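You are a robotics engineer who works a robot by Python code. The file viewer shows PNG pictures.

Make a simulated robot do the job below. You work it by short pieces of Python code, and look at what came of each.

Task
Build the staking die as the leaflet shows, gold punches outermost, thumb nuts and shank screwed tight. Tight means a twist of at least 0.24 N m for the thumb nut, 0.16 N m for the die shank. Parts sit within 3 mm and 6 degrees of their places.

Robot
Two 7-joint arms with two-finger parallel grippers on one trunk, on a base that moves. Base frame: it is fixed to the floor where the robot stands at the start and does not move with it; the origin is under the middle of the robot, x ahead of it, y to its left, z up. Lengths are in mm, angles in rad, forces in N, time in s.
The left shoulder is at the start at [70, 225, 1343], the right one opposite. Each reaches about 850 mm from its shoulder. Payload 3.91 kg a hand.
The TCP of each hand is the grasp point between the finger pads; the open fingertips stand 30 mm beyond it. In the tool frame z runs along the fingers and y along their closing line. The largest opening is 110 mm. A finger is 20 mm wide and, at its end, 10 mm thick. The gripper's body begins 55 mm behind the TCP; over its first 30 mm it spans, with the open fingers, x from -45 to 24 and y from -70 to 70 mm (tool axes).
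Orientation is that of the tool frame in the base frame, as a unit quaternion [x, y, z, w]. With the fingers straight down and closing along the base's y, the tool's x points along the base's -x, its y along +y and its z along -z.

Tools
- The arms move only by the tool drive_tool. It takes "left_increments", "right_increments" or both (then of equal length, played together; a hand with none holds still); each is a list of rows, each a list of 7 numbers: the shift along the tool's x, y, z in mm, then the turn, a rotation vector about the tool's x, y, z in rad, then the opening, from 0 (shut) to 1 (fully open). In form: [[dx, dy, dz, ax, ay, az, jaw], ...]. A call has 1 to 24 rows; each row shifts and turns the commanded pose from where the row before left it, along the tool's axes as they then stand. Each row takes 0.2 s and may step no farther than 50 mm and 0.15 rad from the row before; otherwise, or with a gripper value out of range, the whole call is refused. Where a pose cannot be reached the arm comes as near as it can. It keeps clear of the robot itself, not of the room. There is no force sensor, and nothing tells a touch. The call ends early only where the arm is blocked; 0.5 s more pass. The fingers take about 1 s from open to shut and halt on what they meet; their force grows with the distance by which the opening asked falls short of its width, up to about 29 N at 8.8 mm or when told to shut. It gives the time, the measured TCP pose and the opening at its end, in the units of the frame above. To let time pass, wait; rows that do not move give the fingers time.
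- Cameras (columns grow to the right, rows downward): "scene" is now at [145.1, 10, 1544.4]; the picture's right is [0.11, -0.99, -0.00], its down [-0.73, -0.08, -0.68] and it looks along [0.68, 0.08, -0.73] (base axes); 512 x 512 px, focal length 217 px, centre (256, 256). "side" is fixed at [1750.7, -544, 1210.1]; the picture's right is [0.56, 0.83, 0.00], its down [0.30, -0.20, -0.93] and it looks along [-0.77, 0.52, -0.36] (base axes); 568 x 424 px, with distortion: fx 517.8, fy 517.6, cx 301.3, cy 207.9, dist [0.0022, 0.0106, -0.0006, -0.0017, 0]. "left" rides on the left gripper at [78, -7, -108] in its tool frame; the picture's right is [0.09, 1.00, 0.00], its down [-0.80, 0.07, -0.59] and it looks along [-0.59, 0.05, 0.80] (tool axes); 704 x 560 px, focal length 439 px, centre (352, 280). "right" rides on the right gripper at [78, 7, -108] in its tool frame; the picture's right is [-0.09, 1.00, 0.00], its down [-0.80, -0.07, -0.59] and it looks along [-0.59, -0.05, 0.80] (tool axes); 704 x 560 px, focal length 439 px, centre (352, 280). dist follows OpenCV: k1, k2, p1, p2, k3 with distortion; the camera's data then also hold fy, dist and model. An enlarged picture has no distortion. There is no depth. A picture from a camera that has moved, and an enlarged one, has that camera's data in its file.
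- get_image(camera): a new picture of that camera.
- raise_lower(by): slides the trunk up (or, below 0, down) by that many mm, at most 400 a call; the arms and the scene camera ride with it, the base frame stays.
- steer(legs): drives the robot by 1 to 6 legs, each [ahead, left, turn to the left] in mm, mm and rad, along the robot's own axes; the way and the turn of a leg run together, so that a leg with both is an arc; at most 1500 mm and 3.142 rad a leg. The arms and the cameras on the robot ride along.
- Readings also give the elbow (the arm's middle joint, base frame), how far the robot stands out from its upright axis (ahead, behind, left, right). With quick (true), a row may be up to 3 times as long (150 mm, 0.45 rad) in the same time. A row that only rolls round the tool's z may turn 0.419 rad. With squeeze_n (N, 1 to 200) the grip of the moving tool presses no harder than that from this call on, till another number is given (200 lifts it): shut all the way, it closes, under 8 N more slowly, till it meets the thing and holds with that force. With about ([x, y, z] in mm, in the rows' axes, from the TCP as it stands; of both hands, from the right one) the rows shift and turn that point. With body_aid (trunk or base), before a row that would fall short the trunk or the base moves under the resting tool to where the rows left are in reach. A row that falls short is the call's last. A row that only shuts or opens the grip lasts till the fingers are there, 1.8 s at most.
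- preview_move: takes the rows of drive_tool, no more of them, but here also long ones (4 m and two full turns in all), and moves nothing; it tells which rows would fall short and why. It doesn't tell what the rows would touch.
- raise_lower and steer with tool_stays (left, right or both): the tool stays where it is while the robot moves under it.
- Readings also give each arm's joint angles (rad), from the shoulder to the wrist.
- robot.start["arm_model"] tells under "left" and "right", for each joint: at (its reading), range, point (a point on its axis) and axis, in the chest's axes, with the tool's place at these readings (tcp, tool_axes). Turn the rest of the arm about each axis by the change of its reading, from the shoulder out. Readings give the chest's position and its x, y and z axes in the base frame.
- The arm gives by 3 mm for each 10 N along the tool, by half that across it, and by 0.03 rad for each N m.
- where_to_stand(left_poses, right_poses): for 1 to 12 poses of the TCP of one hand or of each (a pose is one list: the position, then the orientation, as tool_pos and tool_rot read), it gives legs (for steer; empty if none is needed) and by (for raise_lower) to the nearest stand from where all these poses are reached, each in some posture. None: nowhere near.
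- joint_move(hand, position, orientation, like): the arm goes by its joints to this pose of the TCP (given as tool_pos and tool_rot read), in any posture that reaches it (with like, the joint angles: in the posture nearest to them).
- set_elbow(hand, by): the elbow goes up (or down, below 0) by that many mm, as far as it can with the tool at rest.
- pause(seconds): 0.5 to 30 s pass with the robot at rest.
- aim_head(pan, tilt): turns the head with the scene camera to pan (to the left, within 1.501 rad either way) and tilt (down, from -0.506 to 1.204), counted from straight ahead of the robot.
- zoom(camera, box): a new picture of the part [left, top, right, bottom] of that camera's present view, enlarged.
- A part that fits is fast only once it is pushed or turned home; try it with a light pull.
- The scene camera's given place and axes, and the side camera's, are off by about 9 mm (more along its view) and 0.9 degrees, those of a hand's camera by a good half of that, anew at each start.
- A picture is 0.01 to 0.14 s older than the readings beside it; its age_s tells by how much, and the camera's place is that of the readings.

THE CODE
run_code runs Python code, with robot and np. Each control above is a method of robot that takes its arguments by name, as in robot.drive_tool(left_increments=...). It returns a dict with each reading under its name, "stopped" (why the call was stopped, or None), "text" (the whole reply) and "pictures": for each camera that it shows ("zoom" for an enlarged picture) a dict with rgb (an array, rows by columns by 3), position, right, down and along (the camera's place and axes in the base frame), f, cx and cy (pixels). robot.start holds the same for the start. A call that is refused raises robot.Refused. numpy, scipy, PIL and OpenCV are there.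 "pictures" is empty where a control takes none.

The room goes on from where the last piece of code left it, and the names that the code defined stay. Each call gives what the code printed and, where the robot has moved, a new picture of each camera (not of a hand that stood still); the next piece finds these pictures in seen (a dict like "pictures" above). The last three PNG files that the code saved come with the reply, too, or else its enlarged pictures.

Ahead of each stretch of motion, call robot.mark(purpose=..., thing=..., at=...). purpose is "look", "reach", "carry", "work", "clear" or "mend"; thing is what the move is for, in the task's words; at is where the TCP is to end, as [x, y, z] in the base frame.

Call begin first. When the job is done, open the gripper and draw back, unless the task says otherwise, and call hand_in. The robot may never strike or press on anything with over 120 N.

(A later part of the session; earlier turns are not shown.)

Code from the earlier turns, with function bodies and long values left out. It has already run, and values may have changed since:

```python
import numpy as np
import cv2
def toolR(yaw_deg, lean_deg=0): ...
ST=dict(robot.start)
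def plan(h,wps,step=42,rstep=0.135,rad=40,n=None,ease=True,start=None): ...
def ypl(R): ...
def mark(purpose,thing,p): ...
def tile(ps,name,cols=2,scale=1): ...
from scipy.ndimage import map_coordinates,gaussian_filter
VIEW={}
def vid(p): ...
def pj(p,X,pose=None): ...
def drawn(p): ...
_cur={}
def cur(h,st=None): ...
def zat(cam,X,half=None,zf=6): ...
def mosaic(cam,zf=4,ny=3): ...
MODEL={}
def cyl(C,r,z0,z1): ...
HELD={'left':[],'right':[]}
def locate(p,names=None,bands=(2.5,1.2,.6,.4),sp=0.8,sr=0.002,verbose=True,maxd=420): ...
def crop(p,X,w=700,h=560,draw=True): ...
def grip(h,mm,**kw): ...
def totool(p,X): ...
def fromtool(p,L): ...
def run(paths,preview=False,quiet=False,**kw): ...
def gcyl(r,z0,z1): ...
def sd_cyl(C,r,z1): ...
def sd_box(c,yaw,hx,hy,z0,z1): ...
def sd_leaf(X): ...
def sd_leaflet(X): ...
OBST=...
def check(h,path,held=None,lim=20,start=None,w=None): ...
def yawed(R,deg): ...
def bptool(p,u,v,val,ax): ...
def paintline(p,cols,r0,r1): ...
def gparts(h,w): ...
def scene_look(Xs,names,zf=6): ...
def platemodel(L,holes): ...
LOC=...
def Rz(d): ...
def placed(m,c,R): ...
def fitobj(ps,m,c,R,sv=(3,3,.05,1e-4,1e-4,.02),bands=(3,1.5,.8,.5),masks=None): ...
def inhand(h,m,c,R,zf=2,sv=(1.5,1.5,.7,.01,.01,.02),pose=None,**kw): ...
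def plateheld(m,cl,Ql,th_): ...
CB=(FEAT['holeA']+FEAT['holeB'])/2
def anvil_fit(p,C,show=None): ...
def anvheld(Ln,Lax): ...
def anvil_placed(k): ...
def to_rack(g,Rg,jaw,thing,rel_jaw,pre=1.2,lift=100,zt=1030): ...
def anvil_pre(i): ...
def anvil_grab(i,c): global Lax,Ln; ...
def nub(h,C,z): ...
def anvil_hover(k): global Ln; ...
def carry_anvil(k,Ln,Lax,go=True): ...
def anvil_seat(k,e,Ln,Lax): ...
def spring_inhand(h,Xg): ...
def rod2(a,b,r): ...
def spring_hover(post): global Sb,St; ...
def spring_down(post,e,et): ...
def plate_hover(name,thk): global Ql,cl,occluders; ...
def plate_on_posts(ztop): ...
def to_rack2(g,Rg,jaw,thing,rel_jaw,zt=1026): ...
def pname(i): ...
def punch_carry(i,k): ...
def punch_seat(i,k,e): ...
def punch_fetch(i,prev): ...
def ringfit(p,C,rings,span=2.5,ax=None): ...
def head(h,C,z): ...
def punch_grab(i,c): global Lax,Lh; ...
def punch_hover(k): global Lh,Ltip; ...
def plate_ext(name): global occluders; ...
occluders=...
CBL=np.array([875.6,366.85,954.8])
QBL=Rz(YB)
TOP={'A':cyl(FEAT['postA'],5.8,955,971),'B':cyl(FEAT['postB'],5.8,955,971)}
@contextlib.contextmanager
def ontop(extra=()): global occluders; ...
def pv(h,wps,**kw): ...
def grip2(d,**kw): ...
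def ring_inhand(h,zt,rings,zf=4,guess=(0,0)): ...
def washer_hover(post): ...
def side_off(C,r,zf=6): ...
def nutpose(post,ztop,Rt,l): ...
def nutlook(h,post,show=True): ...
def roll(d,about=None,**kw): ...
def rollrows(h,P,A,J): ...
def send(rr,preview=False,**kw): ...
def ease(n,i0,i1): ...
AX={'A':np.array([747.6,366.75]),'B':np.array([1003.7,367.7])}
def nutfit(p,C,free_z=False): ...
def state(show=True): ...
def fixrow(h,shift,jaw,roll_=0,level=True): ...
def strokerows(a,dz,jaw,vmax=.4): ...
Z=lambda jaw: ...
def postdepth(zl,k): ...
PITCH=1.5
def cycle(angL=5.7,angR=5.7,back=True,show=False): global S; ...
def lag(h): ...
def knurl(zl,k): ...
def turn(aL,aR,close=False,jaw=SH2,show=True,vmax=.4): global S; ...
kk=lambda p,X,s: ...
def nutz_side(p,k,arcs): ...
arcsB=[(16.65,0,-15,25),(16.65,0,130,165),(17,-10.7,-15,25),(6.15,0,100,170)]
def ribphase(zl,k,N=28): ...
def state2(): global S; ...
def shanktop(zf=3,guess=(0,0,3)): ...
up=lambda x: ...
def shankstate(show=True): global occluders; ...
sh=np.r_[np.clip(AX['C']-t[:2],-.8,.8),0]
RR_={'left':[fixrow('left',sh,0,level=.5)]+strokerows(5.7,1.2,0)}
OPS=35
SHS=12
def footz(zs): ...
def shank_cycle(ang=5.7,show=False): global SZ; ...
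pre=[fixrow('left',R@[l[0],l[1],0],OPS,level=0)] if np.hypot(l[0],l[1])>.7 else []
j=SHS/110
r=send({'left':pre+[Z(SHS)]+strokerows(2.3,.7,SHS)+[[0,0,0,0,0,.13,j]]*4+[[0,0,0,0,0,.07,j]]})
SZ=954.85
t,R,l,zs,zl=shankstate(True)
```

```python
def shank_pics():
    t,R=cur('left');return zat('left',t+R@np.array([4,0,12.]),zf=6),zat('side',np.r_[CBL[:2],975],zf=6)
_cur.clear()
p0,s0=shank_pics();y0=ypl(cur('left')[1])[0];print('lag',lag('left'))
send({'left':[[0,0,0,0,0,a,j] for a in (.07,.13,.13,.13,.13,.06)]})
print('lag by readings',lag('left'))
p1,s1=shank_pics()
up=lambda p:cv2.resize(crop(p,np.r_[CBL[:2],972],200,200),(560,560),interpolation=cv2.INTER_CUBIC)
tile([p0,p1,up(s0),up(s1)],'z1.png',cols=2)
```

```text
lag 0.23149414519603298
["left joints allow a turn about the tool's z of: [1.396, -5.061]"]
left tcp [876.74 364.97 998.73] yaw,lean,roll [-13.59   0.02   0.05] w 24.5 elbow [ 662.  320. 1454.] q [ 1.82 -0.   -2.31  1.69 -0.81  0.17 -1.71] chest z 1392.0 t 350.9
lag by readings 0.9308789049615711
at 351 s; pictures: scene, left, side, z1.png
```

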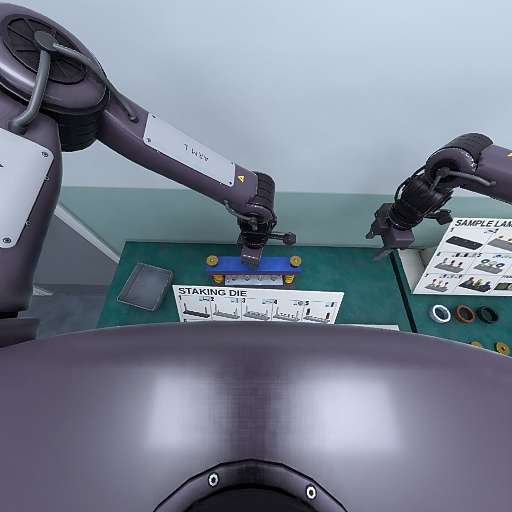

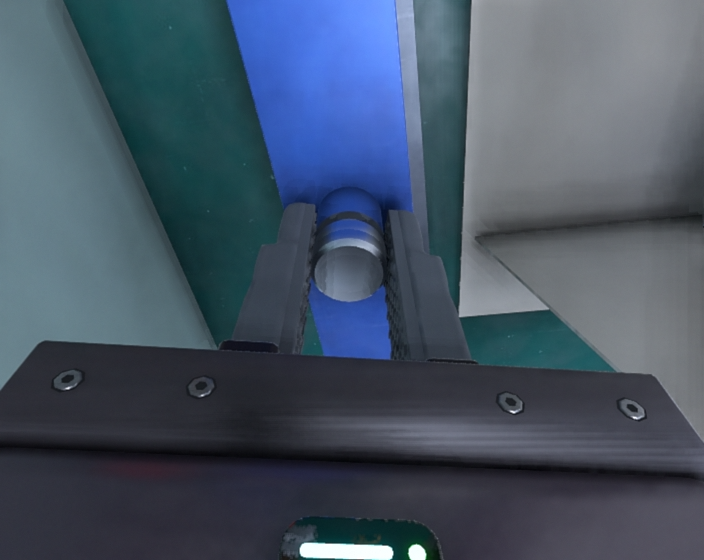

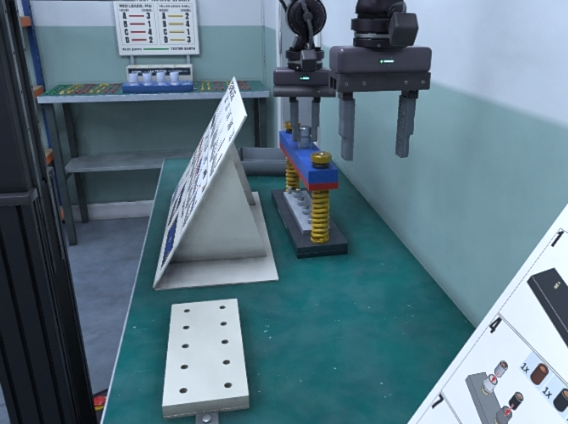

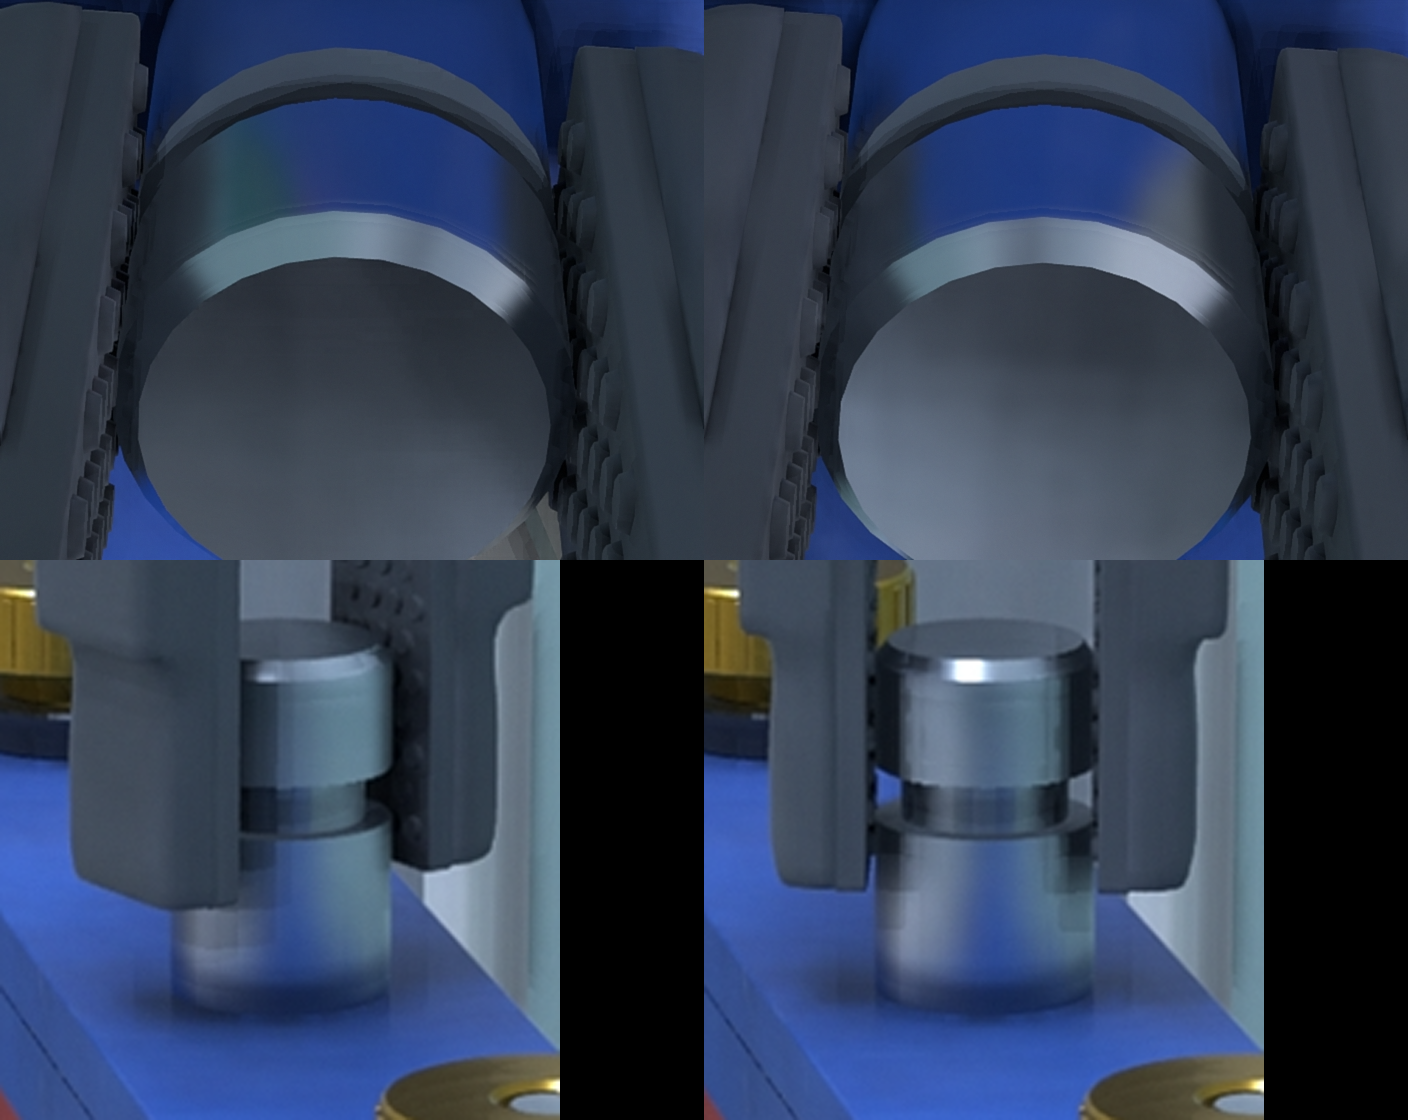

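```python
lagA=lag('left')
mark('clear','die shank',cur('left')[0])
grip('left',50);HELD['left']=[]
print('lag before',lagA,'after',lag('left'),'torque ~',np.radians(lagA-lag('left'))/.03)
OBST['shank']=sd_cyl(np.r_[AX['C'],0],12.7,995)
t,R=cur('left')
pl=plan('left',[(t+[0,0,62],None,50),(np.array([640,372,1095]),toolR(25),60)],rad=[24],step=42,rstep=.14)
for a in pl: print(a[0].round(),round(ypl(a[1])[0]))
check('left',pl,lim=45);run({'left':pl},preview=True);
```

```text
left width 50.5 t 351.6
lag before 0.9308789049615711 after 0.06365442530698577 torque ~ 0.5045307507955697
[ 877.  364. 1021.] -14
[ 871.  365. 1056.] -14
[ 839.  366. 1068.] -8
[ 802.  367. 1073.] -2
[ 766.  368. 1078.] 4
[ 729.  369. 1083.] 10
[ 693.  370. 1088.] 16
[ 656.  371. 1093.] 22
[ 640.  372. 1095.] 25
9 rows; near: fing-shank 10.2@0, fing-blue 22.3@0, fing-red 43.8@0
9 rows: every row is in reach
at 352 s; pictures: scene, left, side
```

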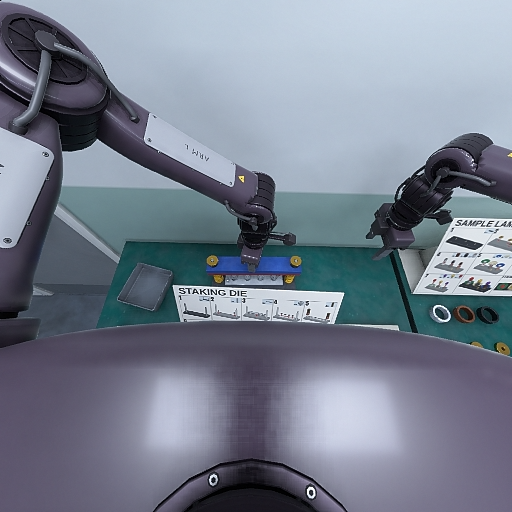

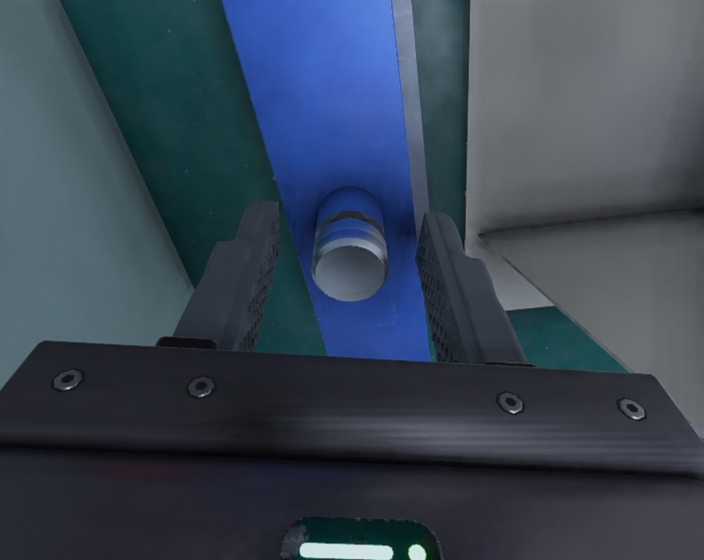

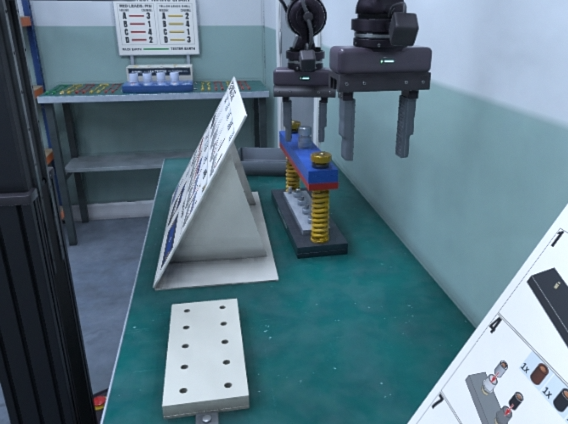

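```python
pl=plan('left',[(t+[0,0,62],None,50),(np.array([620,375,1100]),toolR(0),70)],rad=[24],step=42,rstep=.14)
check('left',pl,lim=45)
mark('clear','die shank',pl[-1][0])
run({'left':pl})
za=zat('scene',np.r_[CBL[:2],900],zf=4);zs=zat('side',np.r_[CBL[:2],890]+[40,0,0],zf=2.6);zs2=zat('side',np.r_[CBL[:2],860]+[30,0,0],zf=6)
tile([za,zs,zs2],'z1.png',cols=3,scale=1.1)
```

```text
9 rows; near: fing-shank 10.2@0, fing-blue 22.7@0, fing-red 44.2@0
left tcp [ 619.19  377.53 1099.78] yaw,lean,roll [ 0.16 -0.28 -0.29] w 69.5 elbow [ 409.  201. 1466.] q [ 2.02  0.95 -2.22  2.03 -1.2   0.1  -2.12] chest z 1393.6 t 354.6
   off target [-0.81  2.53 -0.22]
at 355 s; pictures: scene, left, side, z1.png
```

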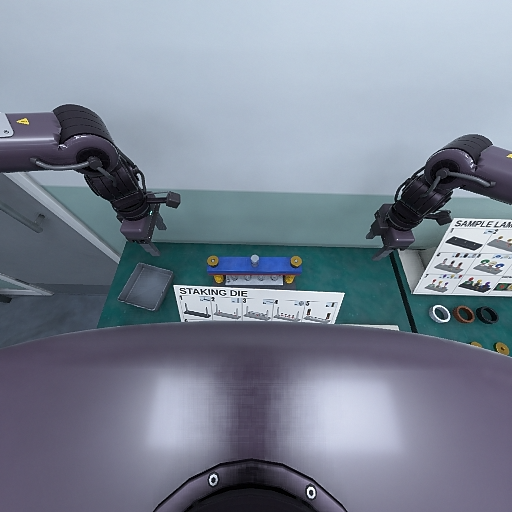

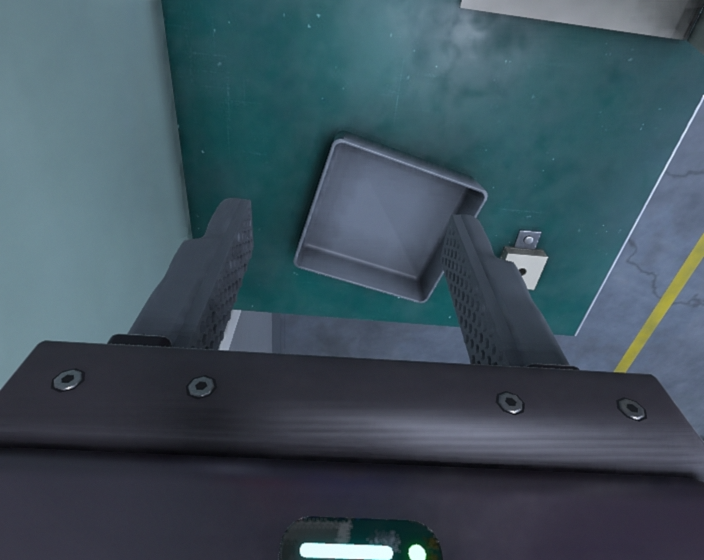

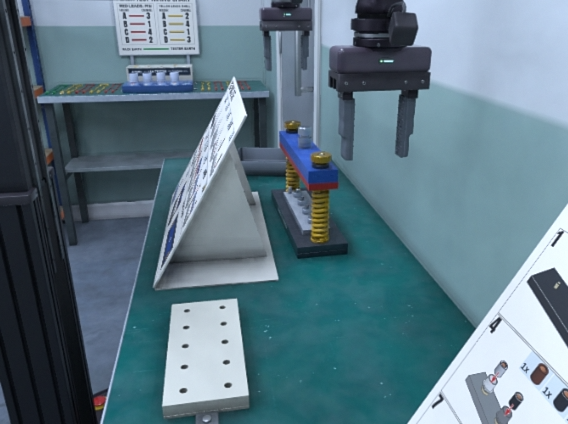

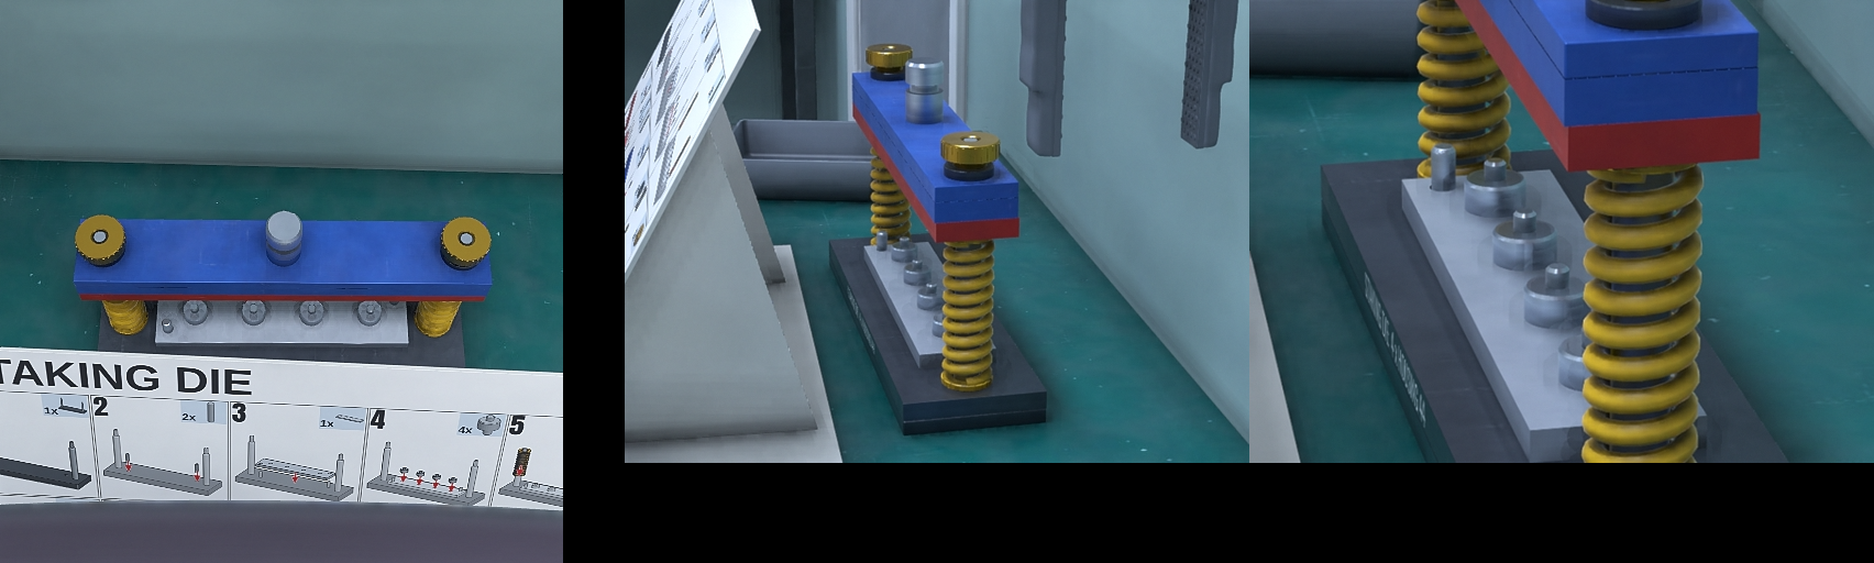

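```python
zb=zat('side',np.r_[CB[:2],950]+[40,0,0],zf=4)
with ontop([cyl(np.r_[AX['C'],0],14,954,996)]):
    c2,Q2=fitobj([zb],LOC['blue'],CBL,QBL,sv=(.3,1,1.5,.003,.003,.01))
zs3=zat('side',np.r_[AX['B'],965],zf=6);print('nut B top now',nutz_side(zs3,'B',arcsB))
print(ST['left_gripper_width'],ST['right_gripper_width'])
tile([drawn(zb),zs3],'z1.png',cols=2)
```

```text
side {'e0': (98, 0.02), 'e1': (12, -0.0), 'e2': (36, 0.04)}
fit [875.6  366.75 954.83] rot xyz deg [-0.02  0.02  0.18] sd [0.3  0.19 0.16] [0.15 0.05 0.1 ]
nut B top now [976.4, 976.85, 977.15, 975.95]
69.5 60.1
at 355 s; pictures: z1.png
```

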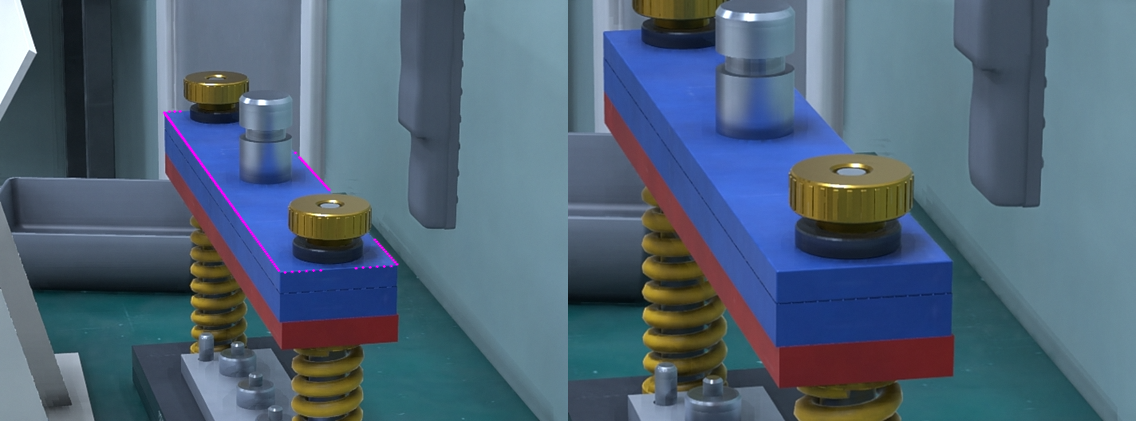

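Request:
hand_in()

```text
Handed in.
```

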